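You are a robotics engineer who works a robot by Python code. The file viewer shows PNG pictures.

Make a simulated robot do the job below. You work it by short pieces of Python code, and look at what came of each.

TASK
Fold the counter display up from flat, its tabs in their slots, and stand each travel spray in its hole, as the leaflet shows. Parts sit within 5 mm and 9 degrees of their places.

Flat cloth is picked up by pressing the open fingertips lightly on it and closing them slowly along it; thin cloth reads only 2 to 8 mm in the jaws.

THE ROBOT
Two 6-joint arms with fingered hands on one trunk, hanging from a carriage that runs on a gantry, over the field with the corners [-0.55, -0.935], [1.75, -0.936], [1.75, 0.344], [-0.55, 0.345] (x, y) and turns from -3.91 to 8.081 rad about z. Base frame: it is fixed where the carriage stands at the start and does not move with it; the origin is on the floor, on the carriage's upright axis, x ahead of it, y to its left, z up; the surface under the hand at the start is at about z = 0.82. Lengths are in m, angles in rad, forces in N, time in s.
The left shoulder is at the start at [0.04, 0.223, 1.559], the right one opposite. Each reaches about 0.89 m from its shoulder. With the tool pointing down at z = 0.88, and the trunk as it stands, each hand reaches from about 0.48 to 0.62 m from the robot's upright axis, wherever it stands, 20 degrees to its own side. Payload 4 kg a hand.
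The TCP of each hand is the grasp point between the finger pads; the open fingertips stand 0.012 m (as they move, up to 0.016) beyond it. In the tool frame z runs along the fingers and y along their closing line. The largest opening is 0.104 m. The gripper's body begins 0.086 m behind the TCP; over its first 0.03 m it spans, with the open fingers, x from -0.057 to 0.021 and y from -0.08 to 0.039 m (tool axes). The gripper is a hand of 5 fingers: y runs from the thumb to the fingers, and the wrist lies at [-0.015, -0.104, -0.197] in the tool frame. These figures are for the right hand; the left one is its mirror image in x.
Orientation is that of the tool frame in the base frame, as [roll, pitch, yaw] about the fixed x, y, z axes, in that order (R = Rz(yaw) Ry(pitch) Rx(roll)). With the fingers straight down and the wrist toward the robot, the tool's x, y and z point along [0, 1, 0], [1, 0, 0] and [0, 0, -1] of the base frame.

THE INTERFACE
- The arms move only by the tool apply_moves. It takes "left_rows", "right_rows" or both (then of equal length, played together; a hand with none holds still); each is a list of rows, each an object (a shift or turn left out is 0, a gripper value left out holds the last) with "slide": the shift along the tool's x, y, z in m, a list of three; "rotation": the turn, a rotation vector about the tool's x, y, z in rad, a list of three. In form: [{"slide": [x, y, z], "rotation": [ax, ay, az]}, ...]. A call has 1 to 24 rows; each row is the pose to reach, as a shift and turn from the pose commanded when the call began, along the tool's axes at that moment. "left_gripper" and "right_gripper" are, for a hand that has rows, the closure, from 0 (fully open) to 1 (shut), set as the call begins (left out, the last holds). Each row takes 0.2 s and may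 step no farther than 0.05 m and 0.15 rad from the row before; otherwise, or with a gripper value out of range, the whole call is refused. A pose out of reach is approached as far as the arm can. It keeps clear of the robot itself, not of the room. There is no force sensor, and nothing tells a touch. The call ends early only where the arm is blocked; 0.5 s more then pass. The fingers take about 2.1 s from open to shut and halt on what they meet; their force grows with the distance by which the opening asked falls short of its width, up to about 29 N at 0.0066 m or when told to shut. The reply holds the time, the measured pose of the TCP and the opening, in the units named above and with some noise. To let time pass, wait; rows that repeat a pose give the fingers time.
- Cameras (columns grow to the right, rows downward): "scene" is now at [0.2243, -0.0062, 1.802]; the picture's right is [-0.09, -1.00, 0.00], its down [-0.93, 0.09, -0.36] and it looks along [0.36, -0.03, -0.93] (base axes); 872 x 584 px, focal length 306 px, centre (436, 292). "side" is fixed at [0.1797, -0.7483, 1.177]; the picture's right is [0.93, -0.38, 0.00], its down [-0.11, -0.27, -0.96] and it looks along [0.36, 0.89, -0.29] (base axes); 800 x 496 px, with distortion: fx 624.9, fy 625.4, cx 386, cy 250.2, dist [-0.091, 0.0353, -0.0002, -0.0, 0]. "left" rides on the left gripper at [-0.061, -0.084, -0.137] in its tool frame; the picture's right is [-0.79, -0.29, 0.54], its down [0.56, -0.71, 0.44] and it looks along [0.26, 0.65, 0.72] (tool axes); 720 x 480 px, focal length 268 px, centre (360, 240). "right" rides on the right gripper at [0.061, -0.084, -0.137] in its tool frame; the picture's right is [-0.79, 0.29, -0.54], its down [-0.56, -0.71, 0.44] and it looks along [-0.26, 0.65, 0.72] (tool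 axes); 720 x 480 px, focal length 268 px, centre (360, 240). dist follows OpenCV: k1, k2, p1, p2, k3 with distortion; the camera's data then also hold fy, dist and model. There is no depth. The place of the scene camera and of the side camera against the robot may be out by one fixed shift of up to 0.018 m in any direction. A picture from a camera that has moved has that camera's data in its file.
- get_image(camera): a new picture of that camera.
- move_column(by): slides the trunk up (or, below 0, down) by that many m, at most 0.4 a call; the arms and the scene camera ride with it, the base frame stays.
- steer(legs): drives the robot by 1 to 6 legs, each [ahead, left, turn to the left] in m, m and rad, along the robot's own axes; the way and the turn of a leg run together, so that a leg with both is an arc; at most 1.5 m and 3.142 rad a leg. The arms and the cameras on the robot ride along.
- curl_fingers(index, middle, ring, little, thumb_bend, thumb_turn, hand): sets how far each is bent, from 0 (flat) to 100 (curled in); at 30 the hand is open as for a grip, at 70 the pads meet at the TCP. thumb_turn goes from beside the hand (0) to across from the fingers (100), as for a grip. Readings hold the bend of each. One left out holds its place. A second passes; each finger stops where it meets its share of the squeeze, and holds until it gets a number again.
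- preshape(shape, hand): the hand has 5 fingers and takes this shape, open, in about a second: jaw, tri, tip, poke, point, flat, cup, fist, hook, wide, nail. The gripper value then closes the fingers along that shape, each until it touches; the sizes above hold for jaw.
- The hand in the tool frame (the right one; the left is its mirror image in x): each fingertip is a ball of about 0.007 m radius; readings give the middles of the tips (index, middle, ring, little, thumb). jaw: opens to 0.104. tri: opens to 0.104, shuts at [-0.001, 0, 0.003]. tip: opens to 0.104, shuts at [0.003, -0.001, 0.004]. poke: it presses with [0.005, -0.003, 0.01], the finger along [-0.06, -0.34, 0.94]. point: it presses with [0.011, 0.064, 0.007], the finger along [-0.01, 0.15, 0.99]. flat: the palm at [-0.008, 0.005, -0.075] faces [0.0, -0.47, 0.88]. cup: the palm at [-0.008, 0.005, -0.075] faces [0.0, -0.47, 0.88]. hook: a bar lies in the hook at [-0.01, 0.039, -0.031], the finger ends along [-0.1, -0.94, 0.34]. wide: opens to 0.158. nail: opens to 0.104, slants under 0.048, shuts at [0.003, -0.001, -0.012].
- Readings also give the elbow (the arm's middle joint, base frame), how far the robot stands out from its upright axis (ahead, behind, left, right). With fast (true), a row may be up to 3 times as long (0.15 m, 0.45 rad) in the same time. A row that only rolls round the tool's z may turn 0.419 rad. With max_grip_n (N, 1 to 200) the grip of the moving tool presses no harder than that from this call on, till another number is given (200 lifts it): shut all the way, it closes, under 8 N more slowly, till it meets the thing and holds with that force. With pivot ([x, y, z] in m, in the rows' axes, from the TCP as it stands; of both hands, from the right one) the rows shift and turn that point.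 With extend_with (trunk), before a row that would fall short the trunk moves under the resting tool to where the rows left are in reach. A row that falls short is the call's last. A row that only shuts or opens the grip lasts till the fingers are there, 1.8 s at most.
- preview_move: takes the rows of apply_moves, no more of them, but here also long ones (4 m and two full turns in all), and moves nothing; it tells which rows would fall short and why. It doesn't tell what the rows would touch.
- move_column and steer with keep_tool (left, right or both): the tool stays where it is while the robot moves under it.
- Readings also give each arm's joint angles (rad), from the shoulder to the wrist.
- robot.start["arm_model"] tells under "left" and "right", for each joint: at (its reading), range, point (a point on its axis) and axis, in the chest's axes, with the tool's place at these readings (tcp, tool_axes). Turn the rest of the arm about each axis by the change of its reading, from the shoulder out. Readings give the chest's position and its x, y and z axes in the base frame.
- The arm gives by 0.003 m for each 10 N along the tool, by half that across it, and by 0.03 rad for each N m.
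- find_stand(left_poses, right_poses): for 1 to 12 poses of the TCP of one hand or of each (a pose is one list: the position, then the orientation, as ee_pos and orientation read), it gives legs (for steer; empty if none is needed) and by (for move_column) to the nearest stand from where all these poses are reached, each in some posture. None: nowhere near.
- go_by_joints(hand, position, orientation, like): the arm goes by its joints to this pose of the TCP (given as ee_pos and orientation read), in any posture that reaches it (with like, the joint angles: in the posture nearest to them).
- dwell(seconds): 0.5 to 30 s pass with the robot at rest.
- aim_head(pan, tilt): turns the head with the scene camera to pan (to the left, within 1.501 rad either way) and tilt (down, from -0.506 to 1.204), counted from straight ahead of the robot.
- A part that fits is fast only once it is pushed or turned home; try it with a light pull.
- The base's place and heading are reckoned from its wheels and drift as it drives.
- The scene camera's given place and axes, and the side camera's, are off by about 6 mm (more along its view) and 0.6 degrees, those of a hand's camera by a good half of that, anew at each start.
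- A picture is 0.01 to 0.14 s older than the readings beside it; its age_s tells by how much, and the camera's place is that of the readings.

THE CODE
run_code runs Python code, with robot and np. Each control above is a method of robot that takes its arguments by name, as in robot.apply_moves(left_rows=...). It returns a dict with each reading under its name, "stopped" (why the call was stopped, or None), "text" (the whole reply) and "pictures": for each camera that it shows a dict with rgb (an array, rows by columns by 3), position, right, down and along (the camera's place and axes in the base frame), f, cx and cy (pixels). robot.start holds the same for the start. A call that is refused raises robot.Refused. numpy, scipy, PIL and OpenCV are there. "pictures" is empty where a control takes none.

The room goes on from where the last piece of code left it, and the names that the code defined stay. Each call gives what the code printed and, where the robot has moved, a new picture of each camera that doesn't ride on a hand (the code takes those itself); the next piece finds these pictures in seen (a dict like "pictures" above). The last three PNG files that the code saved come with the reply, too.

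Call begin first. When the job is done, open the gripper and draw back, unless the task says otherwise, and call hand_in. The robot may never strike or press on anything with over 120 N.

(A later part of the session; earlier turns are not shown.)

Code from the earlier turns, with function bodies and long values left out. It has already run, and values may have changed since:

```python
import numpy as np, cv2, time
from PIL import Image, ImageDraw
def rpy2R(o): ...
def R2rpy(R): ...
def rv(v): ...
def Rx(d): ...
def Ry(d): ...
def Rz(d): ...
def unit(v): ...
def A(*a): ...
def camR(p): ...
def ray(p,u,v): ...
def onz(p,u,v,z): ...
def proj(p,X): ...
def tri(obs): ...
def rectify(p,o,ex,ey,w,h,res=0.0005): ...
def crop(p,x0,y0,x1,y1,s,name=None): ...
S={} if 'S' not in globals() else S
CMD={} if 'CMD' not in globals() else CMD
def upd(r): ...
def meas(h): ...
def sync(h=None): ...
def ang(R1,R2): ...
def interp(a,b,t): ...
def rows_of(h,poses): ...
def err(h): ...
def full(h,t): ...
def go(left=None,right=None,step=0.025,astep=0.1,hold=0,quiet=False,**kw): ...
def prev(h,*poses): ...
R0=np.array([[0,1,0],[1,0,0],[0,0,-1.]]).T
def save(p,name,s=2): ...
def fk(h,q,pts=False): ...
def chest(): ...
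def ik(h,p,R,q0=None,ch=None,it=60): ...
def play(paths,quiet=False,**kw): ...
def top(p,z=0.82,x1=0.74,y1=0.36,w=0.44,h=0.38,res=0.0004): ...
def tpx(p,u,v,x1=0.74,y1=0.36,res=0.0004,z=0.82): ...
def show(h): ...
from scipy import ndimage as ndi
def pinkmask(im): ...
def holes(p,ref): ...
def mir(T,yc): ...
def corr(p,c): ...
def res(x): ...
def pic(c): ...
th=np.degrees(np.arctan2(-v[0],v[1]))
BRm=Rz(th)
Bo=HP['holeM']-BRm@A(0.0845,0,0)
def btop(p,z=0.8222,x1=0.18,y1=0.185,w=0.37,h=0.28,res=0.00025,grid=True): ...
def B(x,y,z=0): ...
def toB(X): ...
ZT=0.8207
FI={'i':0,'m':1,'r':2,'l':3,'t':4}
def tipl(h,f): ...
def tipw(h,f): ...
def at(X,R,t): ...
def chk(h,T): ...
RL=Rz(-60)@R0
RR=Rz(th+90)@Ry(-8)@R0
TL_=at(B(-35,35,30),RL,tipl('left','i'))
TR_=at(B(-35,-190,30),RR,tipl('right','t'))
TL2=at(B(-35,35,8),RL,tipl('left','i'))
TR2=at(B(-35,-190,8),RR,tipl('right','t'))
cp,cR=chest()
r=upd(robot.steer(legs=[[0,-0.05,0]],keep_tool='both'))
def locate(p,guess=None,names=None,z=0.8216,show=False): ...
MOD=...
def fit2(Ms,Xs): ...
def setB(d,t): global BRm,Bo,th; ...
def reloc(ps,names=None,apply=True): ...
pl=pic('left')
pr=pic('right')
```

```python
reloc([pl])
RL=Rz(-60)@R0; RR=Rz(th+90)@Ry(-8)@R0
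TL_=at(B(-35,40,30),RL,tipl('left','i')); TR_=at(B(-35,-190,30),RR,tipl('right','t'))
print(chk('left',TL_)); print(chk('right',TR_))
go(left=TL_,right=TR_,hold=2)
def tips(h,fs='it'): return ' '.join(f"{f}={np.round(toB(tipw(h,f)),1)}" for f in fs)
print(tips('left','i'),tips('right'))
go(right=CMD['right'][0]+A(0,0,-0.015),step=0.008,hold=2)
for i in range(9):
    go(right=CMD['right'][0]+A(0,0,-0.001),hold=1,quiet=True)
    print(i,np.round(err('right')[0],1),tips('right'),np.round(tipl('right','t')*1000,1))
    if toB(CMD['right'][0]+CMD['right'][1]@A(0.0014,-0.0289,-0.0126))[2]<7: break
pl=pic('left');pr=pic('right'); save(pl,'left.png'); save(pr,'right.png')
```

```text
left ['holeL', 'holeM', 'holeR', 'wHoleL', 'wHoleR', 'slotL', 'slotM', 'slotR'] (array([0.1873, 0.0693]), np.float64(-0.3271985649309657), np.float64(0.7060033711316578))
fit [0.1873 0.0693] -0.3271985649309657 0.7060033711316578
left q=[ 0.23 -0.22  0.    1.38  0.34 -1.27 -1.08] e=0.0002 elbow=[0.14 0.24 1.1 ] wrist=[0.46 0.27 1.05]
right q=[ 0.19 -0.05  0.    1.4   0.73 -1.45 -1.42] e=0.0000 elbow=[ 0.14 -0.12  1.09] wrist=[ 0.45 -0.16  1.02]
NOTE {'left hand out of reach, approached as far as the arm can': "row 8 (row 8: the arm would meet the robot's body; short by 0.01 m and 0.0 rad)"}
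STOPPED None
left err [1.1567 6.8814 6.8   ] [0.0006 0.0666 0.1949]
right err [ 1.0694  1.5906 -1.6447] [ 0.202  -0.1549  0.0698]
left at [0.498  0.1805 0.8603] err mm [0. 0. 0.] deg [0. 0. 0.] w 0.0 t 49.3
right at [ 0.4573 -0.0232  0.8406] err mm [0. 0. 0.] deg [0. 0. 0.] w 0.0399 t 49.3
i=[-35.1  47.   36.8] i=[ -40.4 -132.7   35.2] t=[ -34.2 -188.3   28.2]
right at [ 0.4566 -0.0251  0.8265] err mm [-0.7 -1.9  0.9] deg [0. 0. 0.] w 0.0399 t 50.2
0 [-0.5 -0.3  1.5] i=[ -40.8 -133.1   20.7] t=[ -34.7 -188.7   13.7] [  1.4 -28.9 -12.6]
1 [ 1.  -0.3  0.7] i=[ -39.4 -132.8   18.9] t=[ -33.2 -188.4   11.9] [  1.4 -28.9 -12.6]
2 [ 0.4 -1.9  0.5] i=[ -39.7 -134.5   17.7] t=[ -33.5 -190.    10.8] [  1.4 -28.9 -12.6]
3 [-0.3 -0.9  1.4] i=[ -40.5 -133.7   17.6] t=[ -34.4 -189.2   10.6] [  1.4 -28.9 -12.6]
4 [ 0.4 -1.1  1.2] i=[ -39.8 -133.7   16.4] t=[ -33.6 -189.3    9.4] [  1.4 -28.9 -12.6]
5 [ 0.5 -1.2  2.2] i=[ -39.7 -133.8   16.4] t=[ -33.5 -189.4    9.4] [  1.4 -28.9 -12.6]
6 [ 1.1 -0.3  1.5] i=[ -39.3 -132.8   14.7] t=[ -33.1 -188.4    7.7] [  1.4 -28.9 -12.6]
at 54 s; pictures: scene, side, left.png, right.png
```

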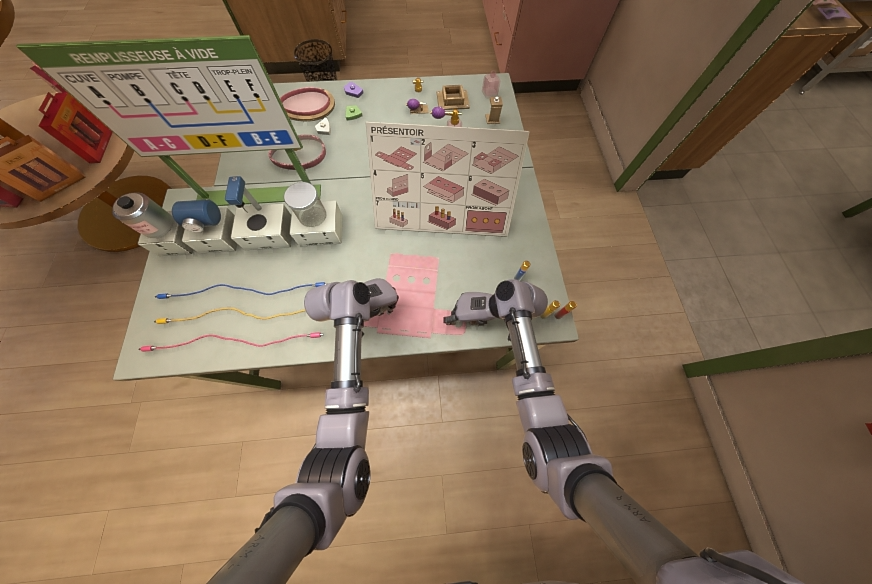

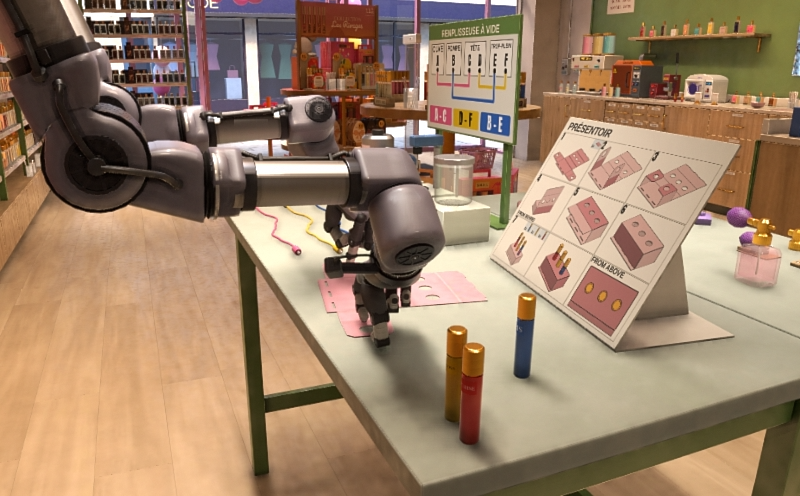

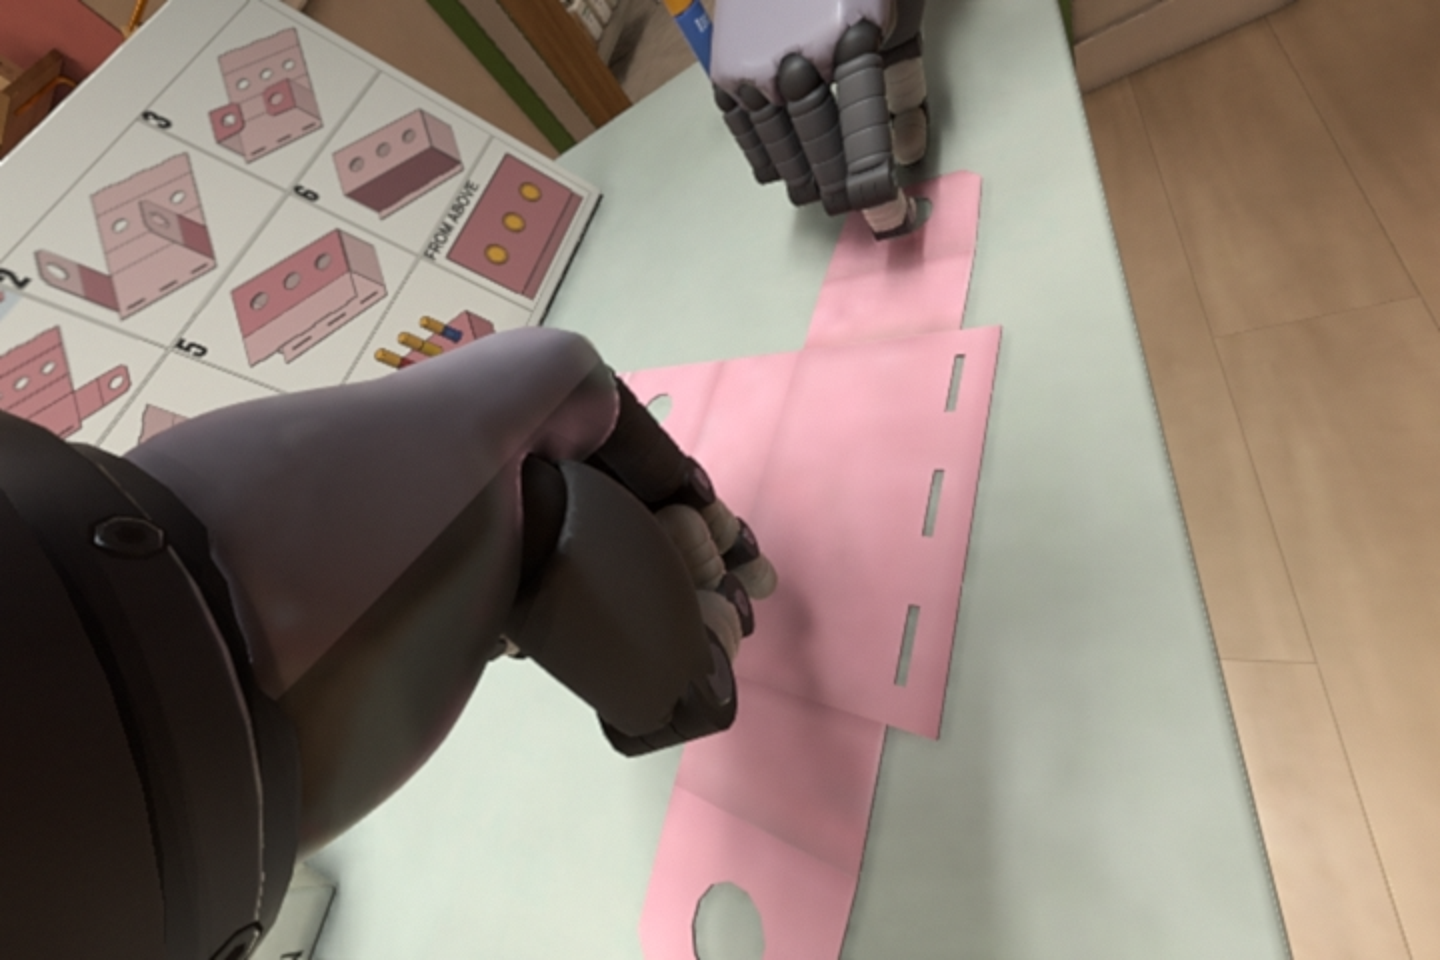

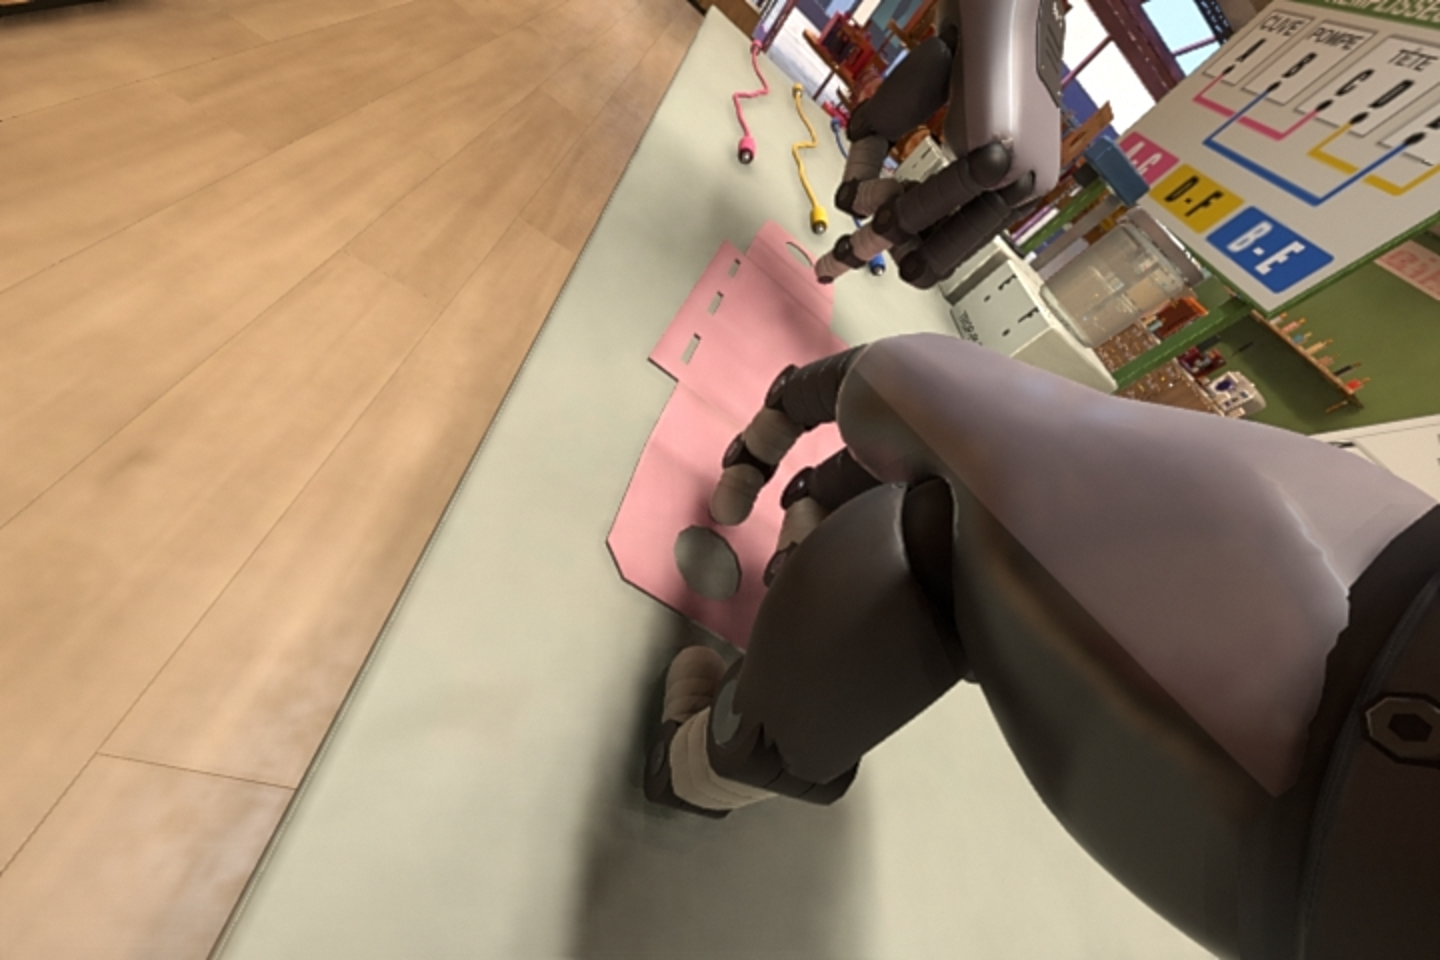

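```python
def avg(h,f,n=3):
    P=[];E=[]
    for i in range(n):
        upd(robot.get_image(camera='side')); P.append(toB(tipw(h,f))); E.append(err(h)[0])
    return np.mean(P,0),np.mean(E,0)
def ctip(h,f,t=None): return toB(CMD[h][0]+CMD[h][1]@(tipl(h,f) if t is None else t))
RL=Rz(-60)@Ry(-18)@R0
go(left=at(B(-35,45,35),RL,tipl('left','i')))
go(left=at(B(-35,40,15),RL,tipl('left','i')),step=0.008,hold=2)
for i in range(10):
    go(left=CMD['left'][0]+A(0,0,-0.001),hold=1,quiet=True)
    p,e=avg('left','i'); print('L',np.round(ctip('left','i'),1),np.round(p,1),np.round(e,1),np.round(tipl('left','i')*1000,1))
    if ctip('left','i')[2]<6.6: break
for i in range(3):
    go(right=CMD['right'][0]+A(0,0,-0.001),hold=1,quiet=True)
    p,e=avg('right','t'); print('R',np.round(ctip('right','t'),1),np.round(p,1),np.round(e,1),np.round(tipl('right','t')*1000,1))
pl=pic('left');pr=pic('right'); sd=pic('side')
crop(pr,280,220,440,420,5,'right.png'); crop(sd,310,270,450,370,7,'crop.png')
```

```text
left at [0.4958 0.18   0.8591] err mm [-1.5  0.7  0.6] deg [ 0.3 -0.  -0. ] w 0.0 t 55.1
left at [0.4953 0.1755 0.8392] err mm [-1.1  1.1  0.7] deg [0.2 0.  0. ] w 0.0 t 56.1
L [-35.  40.  14.] [-37.2  40.8  15.4] [-2.   1.2  1.5] [-5.1 -0.6  2.8]
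L [-35.  40.  13.] [-35.4  40.4  13.6] [-0.3  0.4  0.7] [-5.1 -0.6  2.8]
L [-35.  40.  12.] [-37.   41.6  13. ] [-1.7  1.9  1.1] [-5.1 -0.6  2.8]
L [-35.  40.  11.] [-35.5  39.4  10.7] [-0.6 -0.5 -0.2] [-5.1 -0.6  2.8]
L [-35.  40.  10.] [-35.8  41.6  10.2] [-0.5  1.7  0.3] [-5.1 -0.6  2.8]
L [-35.  40.   9.] [-35.6  41.8  10.2] [-0.3  1.9  1.3] [-5.1 -0.6  2.8]
L [-35.  40.   8.] [-36.1  41.    8.6] [-0.9  1.2  0.7] [-5.1 -0.6  2.8]
L [-35.  40.   7.] [-37.   40.4   8.7] [-1.9  0.8  1.8] [-5.1 -0.6  2.8]
L [-35.  40.   6.] [-37.1  40.6   8.6] [-2.   1.   2.7] [-5.1 -0.6  2.8]
R [ -33.  -188.2    6. ] [ -32.1 -188.8    7.7] [ 0.8 -0.8  1.7] [  0.2 -28.7 -13.3]
R [ -33.1 -187.     4.3] [ -32.5 -187.6    6.9] [ 0.5 -0.8  2.5] [  0.3 -27.6 -12.5]
R [ -33.1 -187.     3.3] [ -32.6 -187.7    6.7] [ 0.4 -0.8  3.4] [  0.3 -27.6 -12.5]
at 62 s; pictures: scene, side, right.png, crop.png
```

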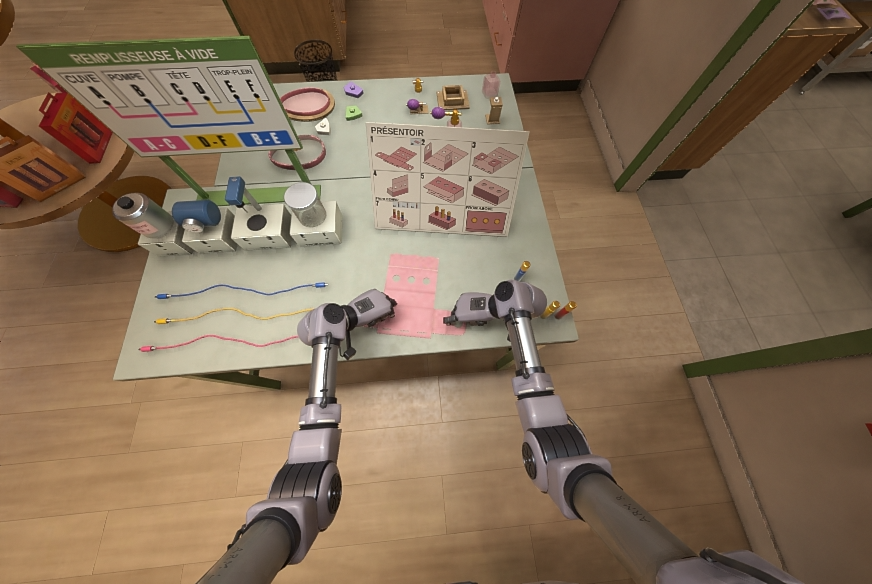

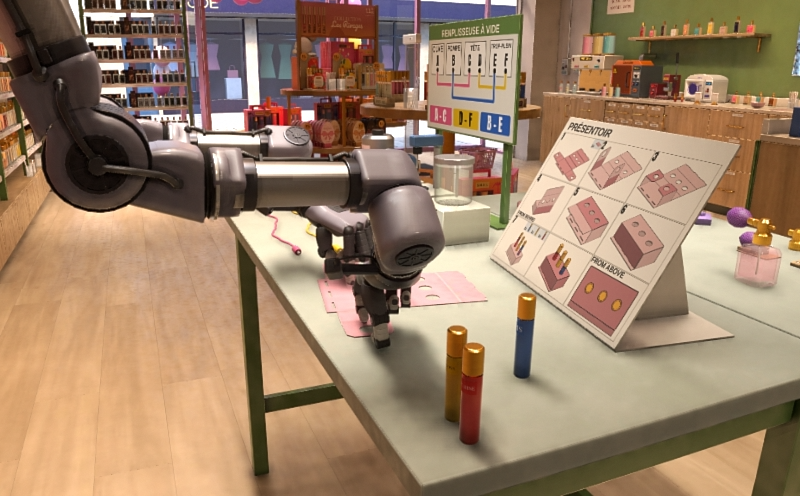

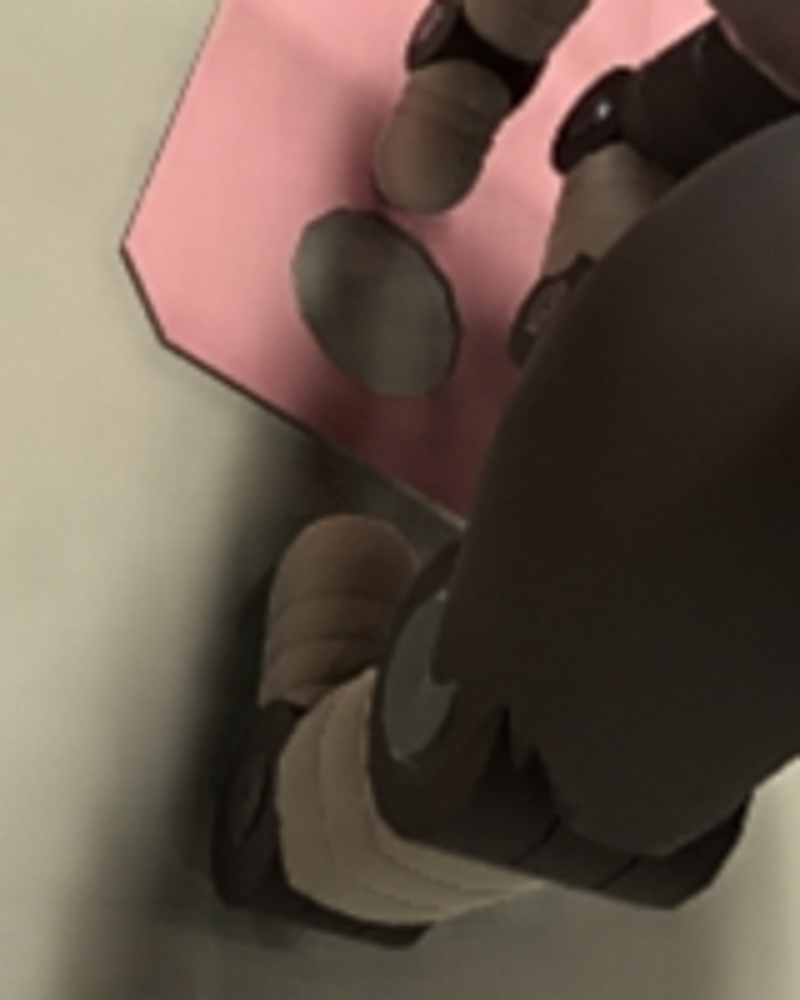

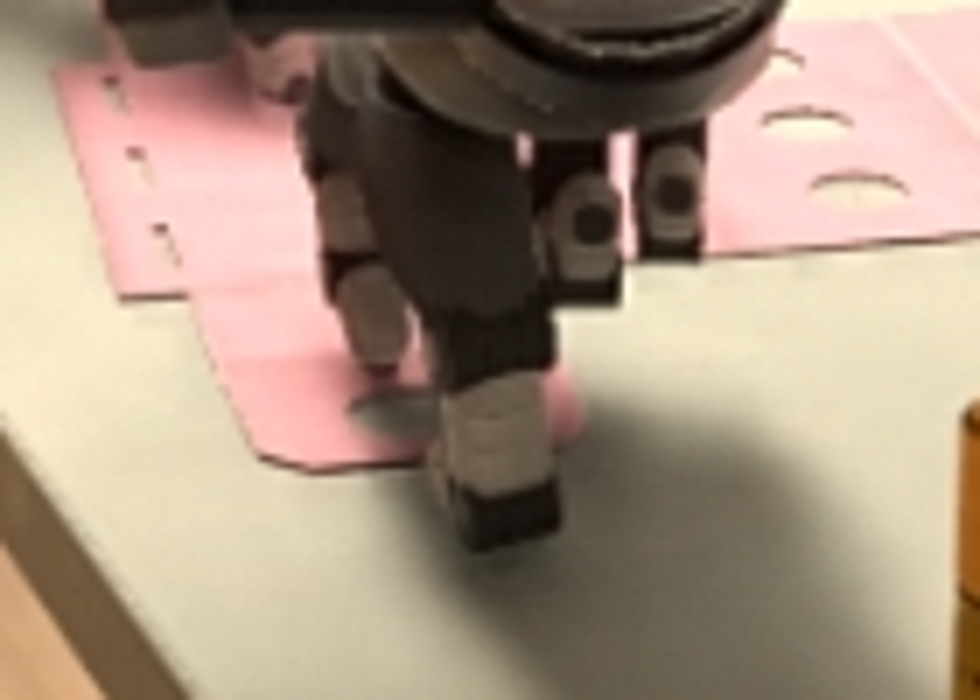

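```python
def dB(x,y,z): return BRm@A(x,y,z)/1000
def rel(h,x,y,z): return CMD[h][0]+dB(x,y,z)
go(left=rel('left',0,0,-0.7),right=rel('right',0,0,1.2),hold=1,quiet=True)
ims=[]
for dy in [6,3,2,2]:
    go(right=rel('right',0,dy,0),step=0.002,hold=1,quiet=True)
    p,e=avg('right','t',2); print('R',np.round(ctip('right','t'),1),np.round(p,1),np.round(e,1),np.round(tipl('right','t')*1000,1),'L',np.round(toB(tipw('left','i')),1))
    pr=pic('right'); ims.append(np.array(crop(pr,280,230,400,400,4)))
Image.fromarray(np.hstack(ims)).save('right.png')
pl=pic('left'); reloc([pl],apply=False); save(pl,'left.png',1.5)
```

```text
R [ -33.  -181.3    4.8] [ -32.3 -181.1    6.4] [0.8 0.1 1.6] [  0.2 -27.9 -12.8] L [-35.4  41.6   6.6]
R [ -34.3 -177.1    5. ] [ -33.9 -177.3    7. ] [ 0.4 -0.2  2. ] [  1.5 -26.7 -12.9] L [-35.3  38.8   8.2]
R [ -33.6 -178.4    4.9] [ -33.4 -179.     8.1] [ 0.  -0.6  3.2] [  0.8 -30.  -13.2] L [-35.6  39.2   8. ]
R [ -32.9 -176.1    4.3] [ -33.4 -175.7    7.3] [-0.3  0.4  2.8] [  0.1 -29.7 -12.6] L [-35.3  39.1   6.8]
left ['holeR', 'wHoleR', 'slotL', 'slotM', 'slotR'] (array([ 2.0992, -6.1104]), np.float64(-1.7707792149013892), np.float64(1.9282159010756175))
fit [ 2.0992 -6.1104] -1.7707792149013892 1.9282159010756175
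at 68 s; pictures: scene, side, right.png, left.png
```

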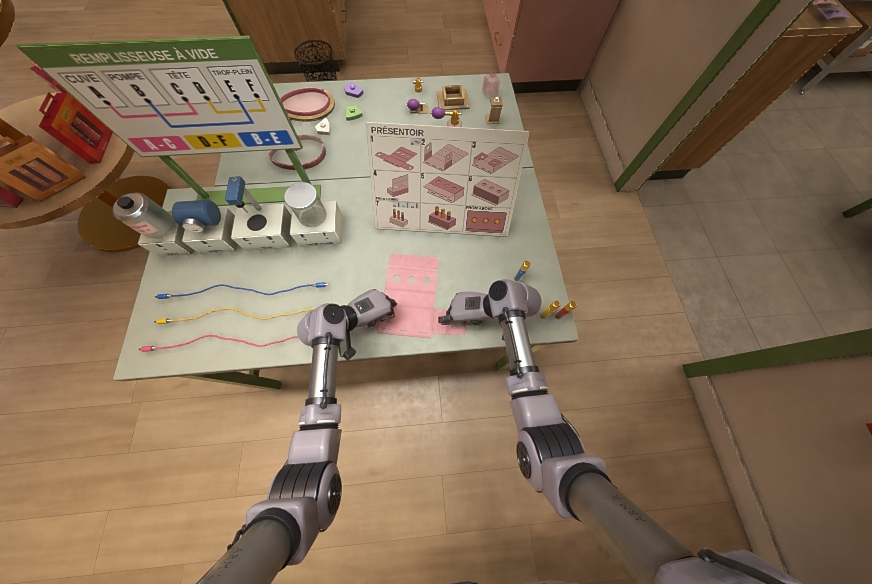

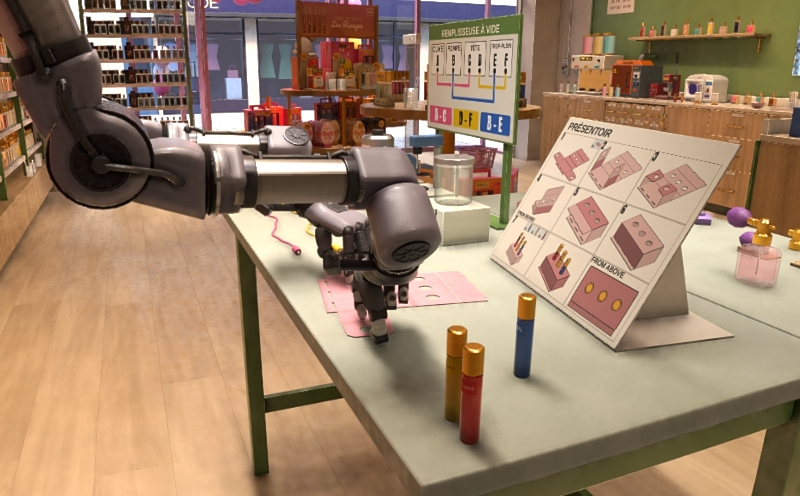

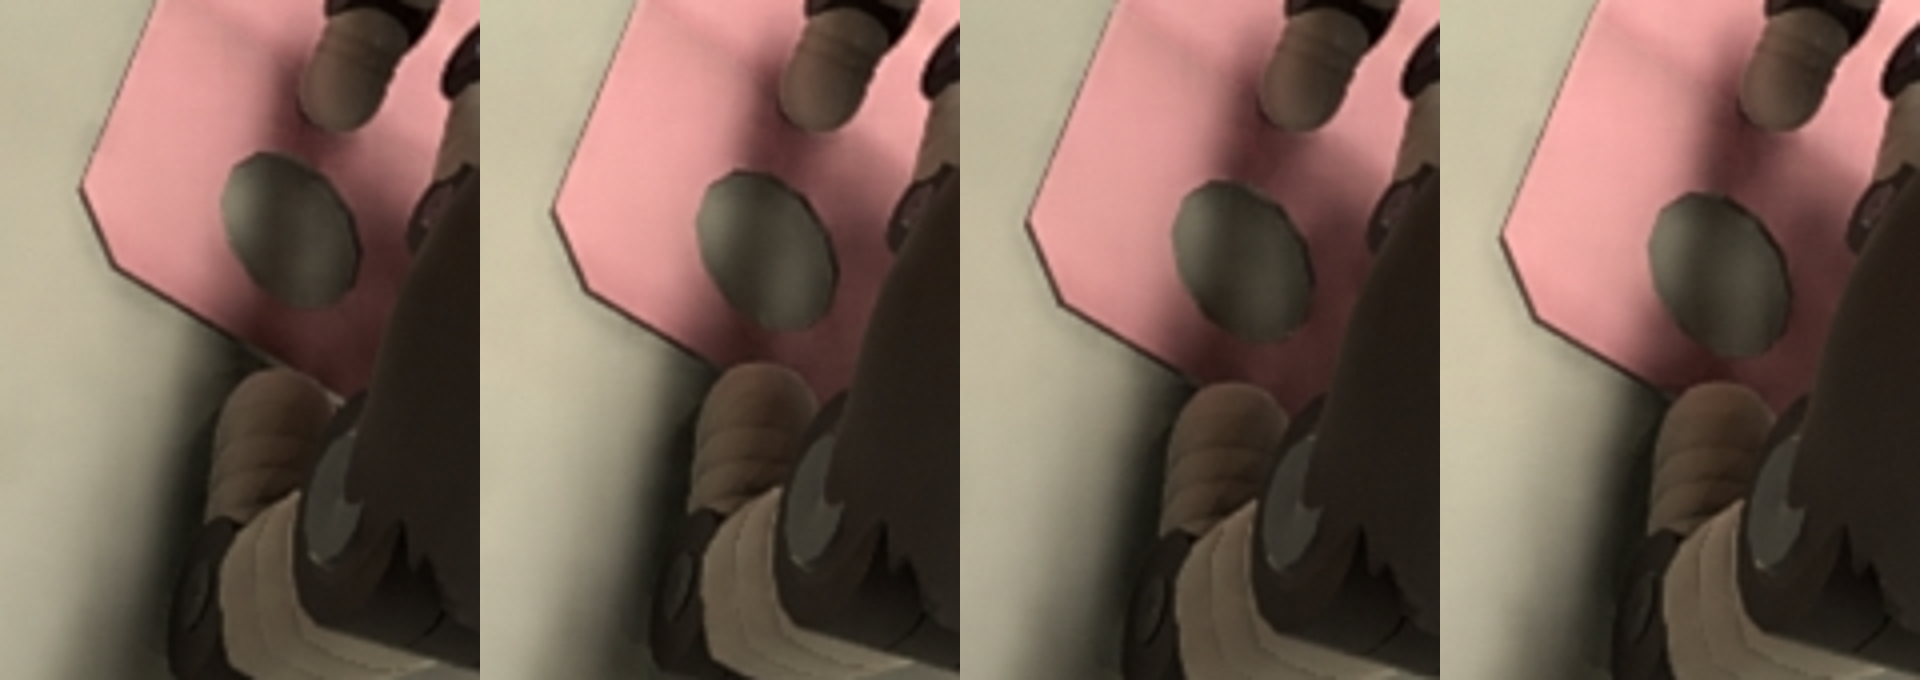

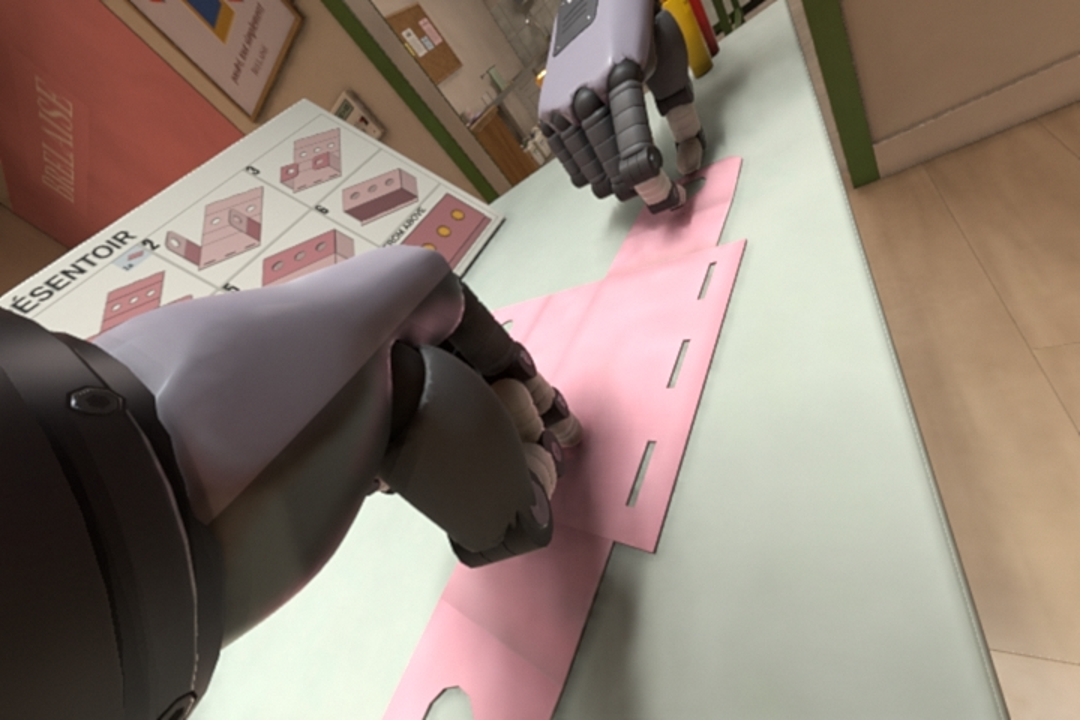

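```python
ims=[];im2=[]
for dy in [2,2,2]:
    go(right=rel('right',0,dy,0),step=0.002,hold=1,quiet=True)
    p,e=avg('right','t',2); print('R',np.round(ctip('right','t'),1),np.round(p,1),np.round(e,1),np.round(tipl('right','t')*1000,1),'L',np.round(toB(tipw('left','i')),1))
    pr=pic('right'); ims.append(np.array(crop(pr,280,230,400,400,4)))
    pl=pic('left'); im2.append(np.array(crop(pl,400,70,520,190,4)))
Image.fromarray(np.vstack([np.hstack(ims),np.hstack(im2)])).save('right.png')
```

```text
R [ -33.6 -173.4    4.7] [ -32.1 -176.     6.6] [ 1.1 -2.8  1.7] [  0.8 -29.  -12.9] L [-35.3  38.7   6.7]
R [ -32.9 -172.6    4.6] [ -31.8 -175.7    7.2] [ 0.6 -3.3  2.3] [  0.1 -30.2 -13. ] L [-36.5  38.7   6.7]
R [ -32.  -169.4    4.8] [ -31.5 -172.3    7.5] [-0.  -3.   2.4] [ -0.8 -29.  -13. ] L [-35.4  36.8   7.1]
at 70 s; pictures: scene, side, right.png
```

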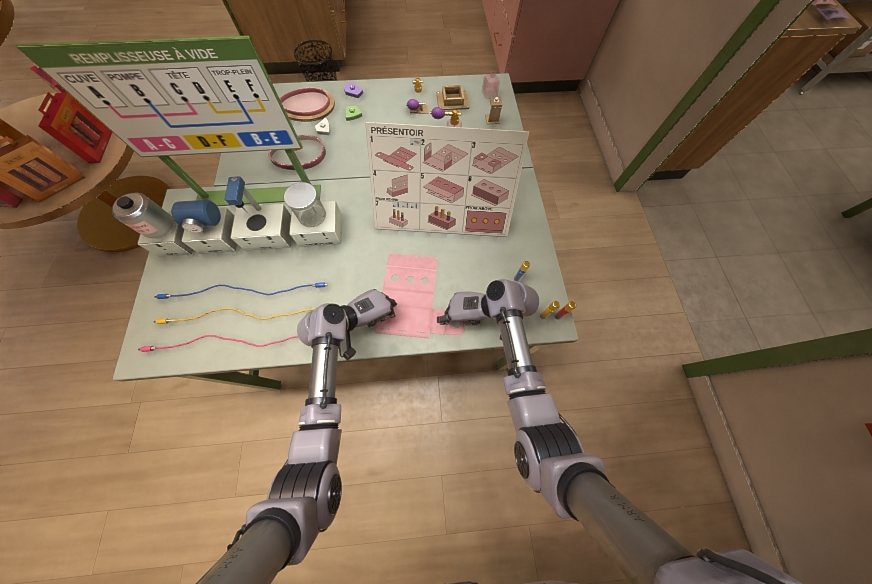

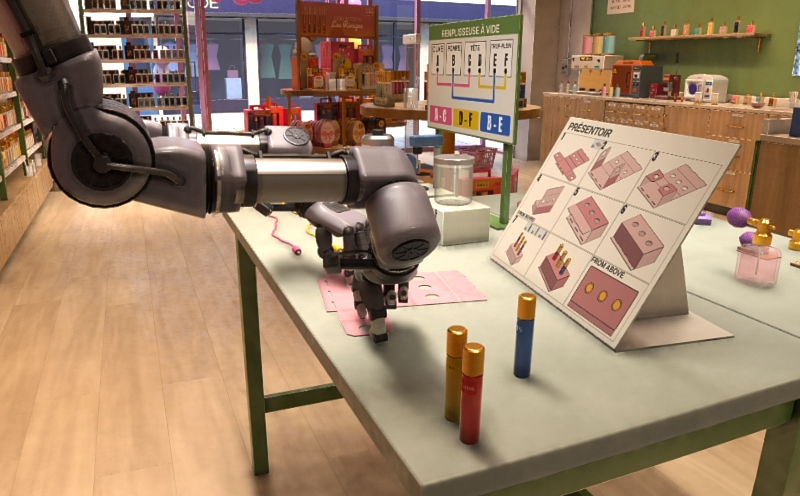

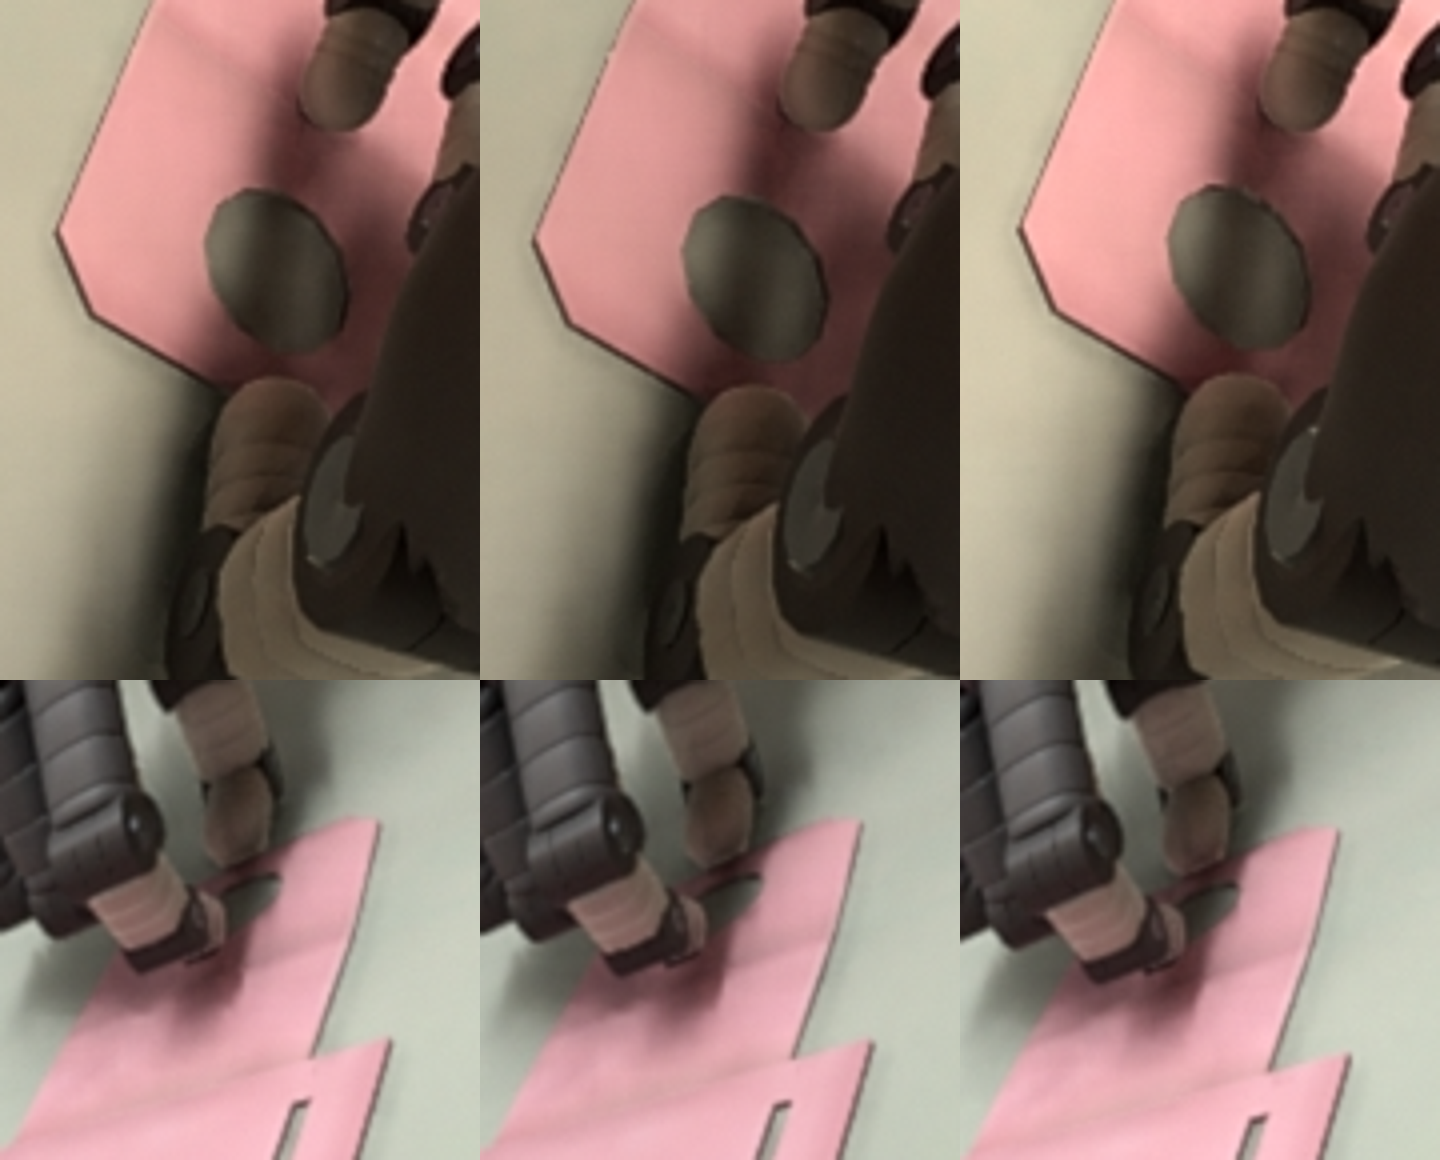

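```python
ims=[];im2=[]
for dy,dz in [(0,4),(0,4),(0.5,5),(1,6)]:
    go(right=rel('right',0,dy,dz),step=0.002,hold=1,quiet=True)
    p,e=avg('right','t',2); print('R',np.round(ctip('right','t'),1),np.round(p,1),np.round(e,1),np.round(tipl('right','t')*1000,1),'L',np.round(toB(tipw('left','i')),1))
    pr=pic('right'); ims.append(np.array(crop(pr,280,230,400,400,4)))
    pl=pic('left'); im2.append(np.array(crop(pl,400,60,520,180,4)))
Image.fromarray(np.vstack([np.hstack(ims),np.hstack(im2)])).save('right.png')
```

```text
R [ -33.3 -167.2    8.8] [ -32.7 -169.4    9.8] [ 0.3 -2.4  0.8] [  0.5 -26.8 -12.7] L [-35.2  38.2   7.4]
R [ -33.1 -167.2   13.3] [ -33.7 -168.2   14.7] [-0.7 -1.   1.2] [  0.3 -26.7 -13.2] L [-35.2  38.2   7.4]
R [ -34.5 -166.1   19.5] [ -34.4 -167.6   21.2] [-0.1 -1.5  1.6] [  1.7 -26.  -14.3] L [-35.5  38.8   7.8]
R [ -34.5 -165.1   25.5] [ -35.7 -165.9   27.8] [-1.2 -0.5  2.2] [  1.7 -26.  -14.3] L [-35.4  38.5   7.8]
at 74 s; pictures: scene, side, right.png
```

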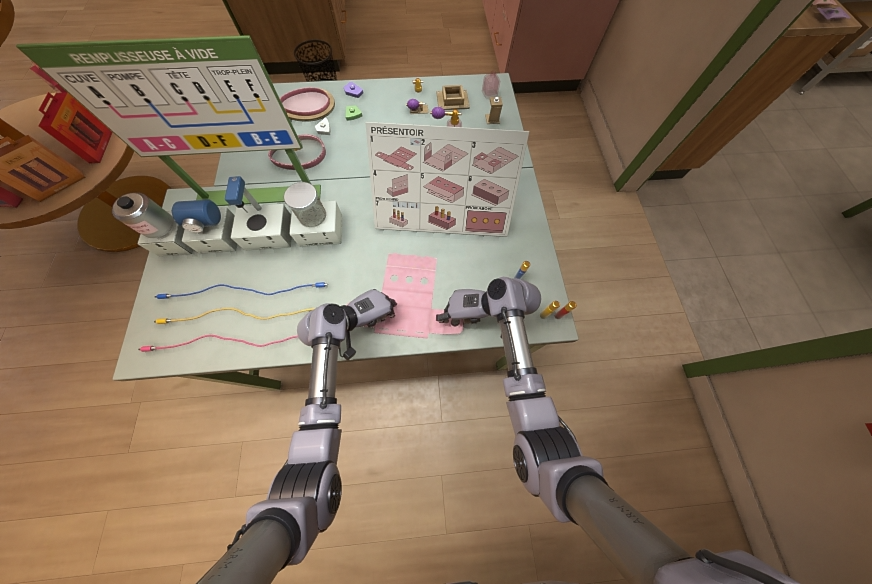

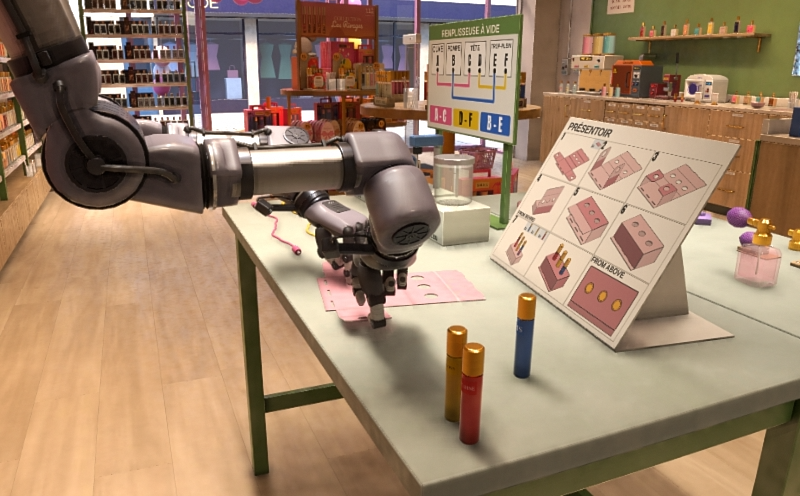

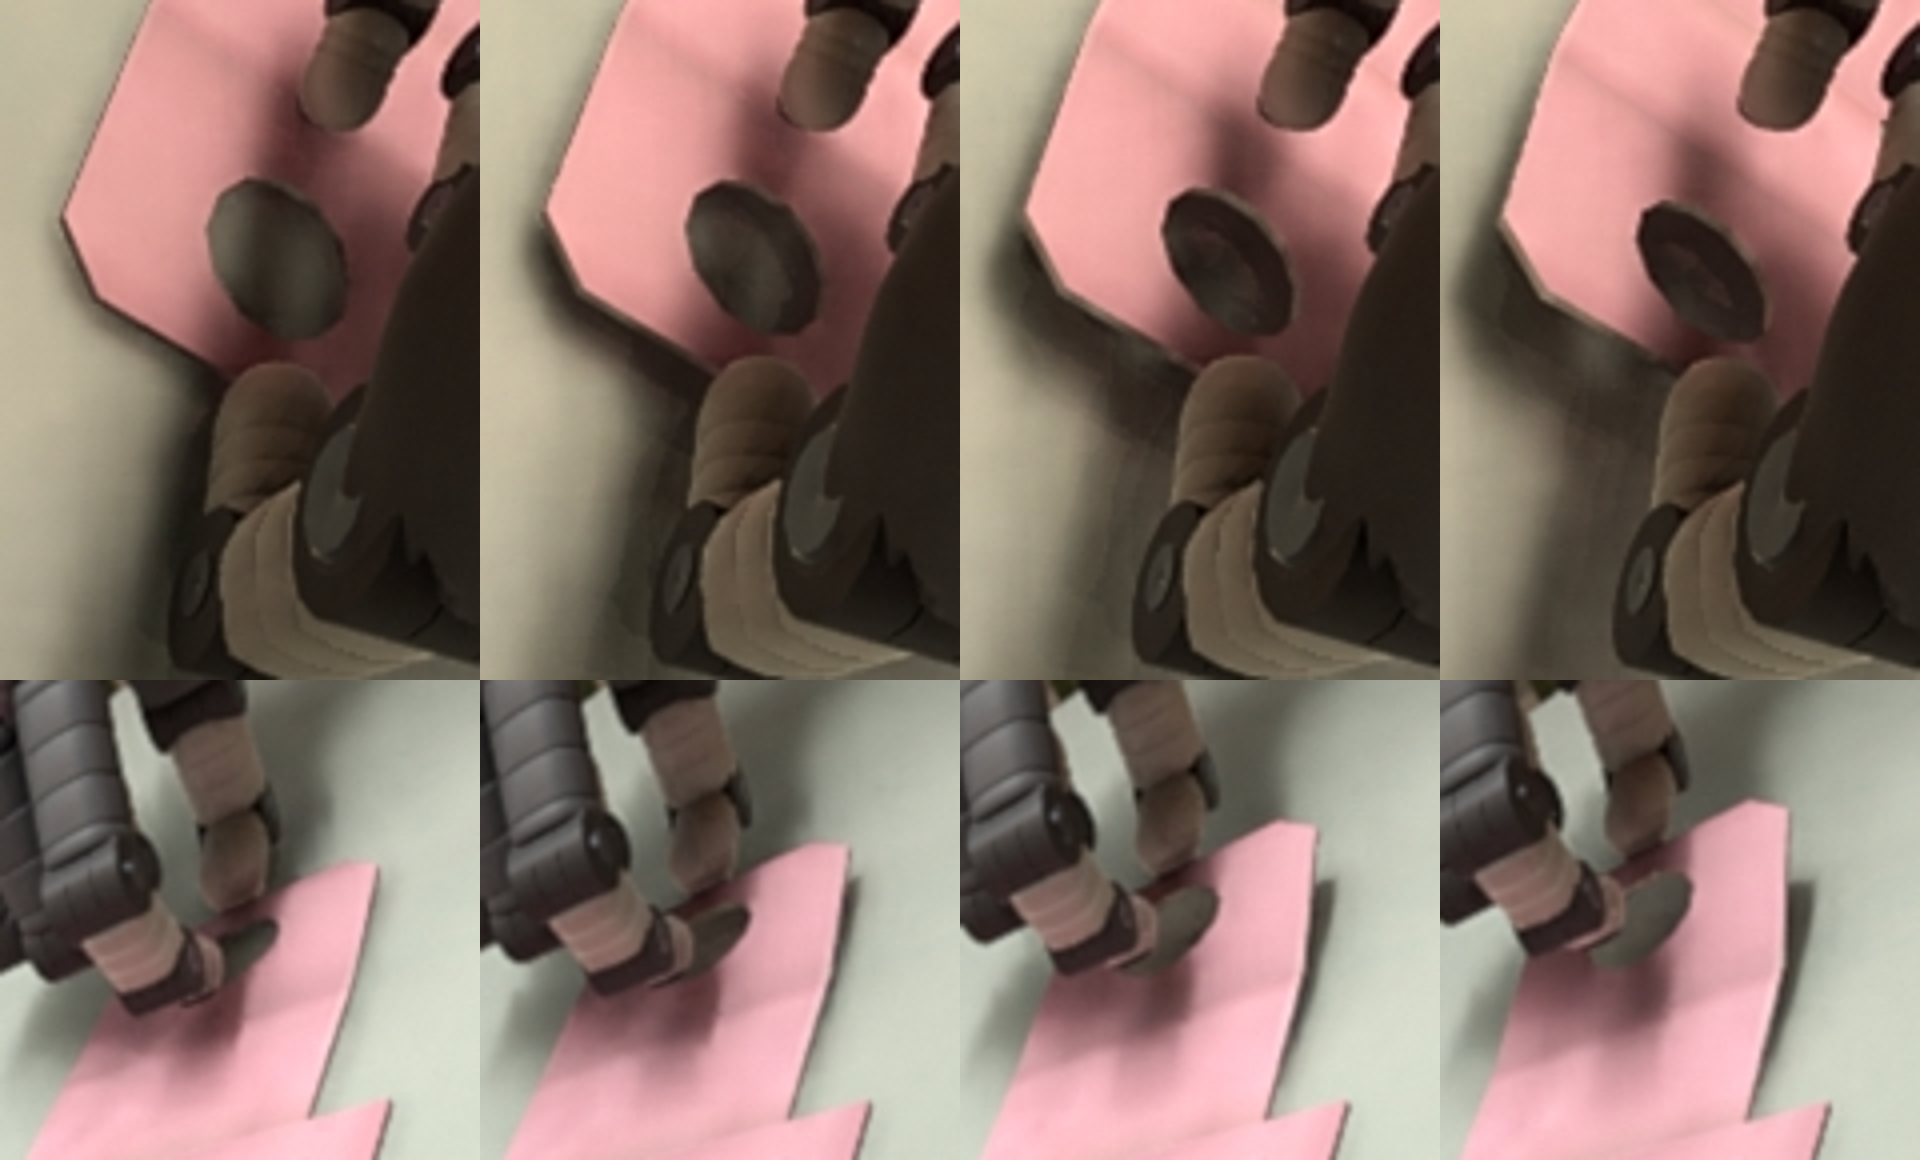

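```python
tR=A(0.0014,-0.0275,-0.0135)
c0=ctip('right','t',tR); print(c0)
yc=-68.5; nail=c0+A(0,4.5,-6.5); a0=np.degrees(np.arctan2(nail[2],yc-nail[1])); r0=np.hypot(nail[2],yc-nail[1]); print(a0,r0)
def arcR(a,r,x=-35,yc=-68.5): return A(x,yc-r*np.cos(np.radians(a)),r*np.sin(np.radians(a)))
P=[at(B(*(arcR(a,r0-1.5*(a-a0)/30)-A(0,4.5,-6.5))),RR,tR) for a in np.linspace(a0,45,12)[1:]]
play({'right':P+[P[-1]]})
pr=pic('right'); pl=pic('left'); a=np.hstack([np.array(crop(pr,240,150,440,420,3)),np.array(crop(pl,360,0,560,270,3))])
Image.fromarray(a).save('right.png')
```

```text
[ -34.2299 -166.5159   24.523 ]
10.908666948222043 95.23685251629527
right at [0.4664 0.022  0.8844] err mm [ 0.9 -1.9  0.6] deg [-0.2 -0.1  0. ] w 0.0396 t 76.2
at 76 s; pictures: scene, side, right.png
```

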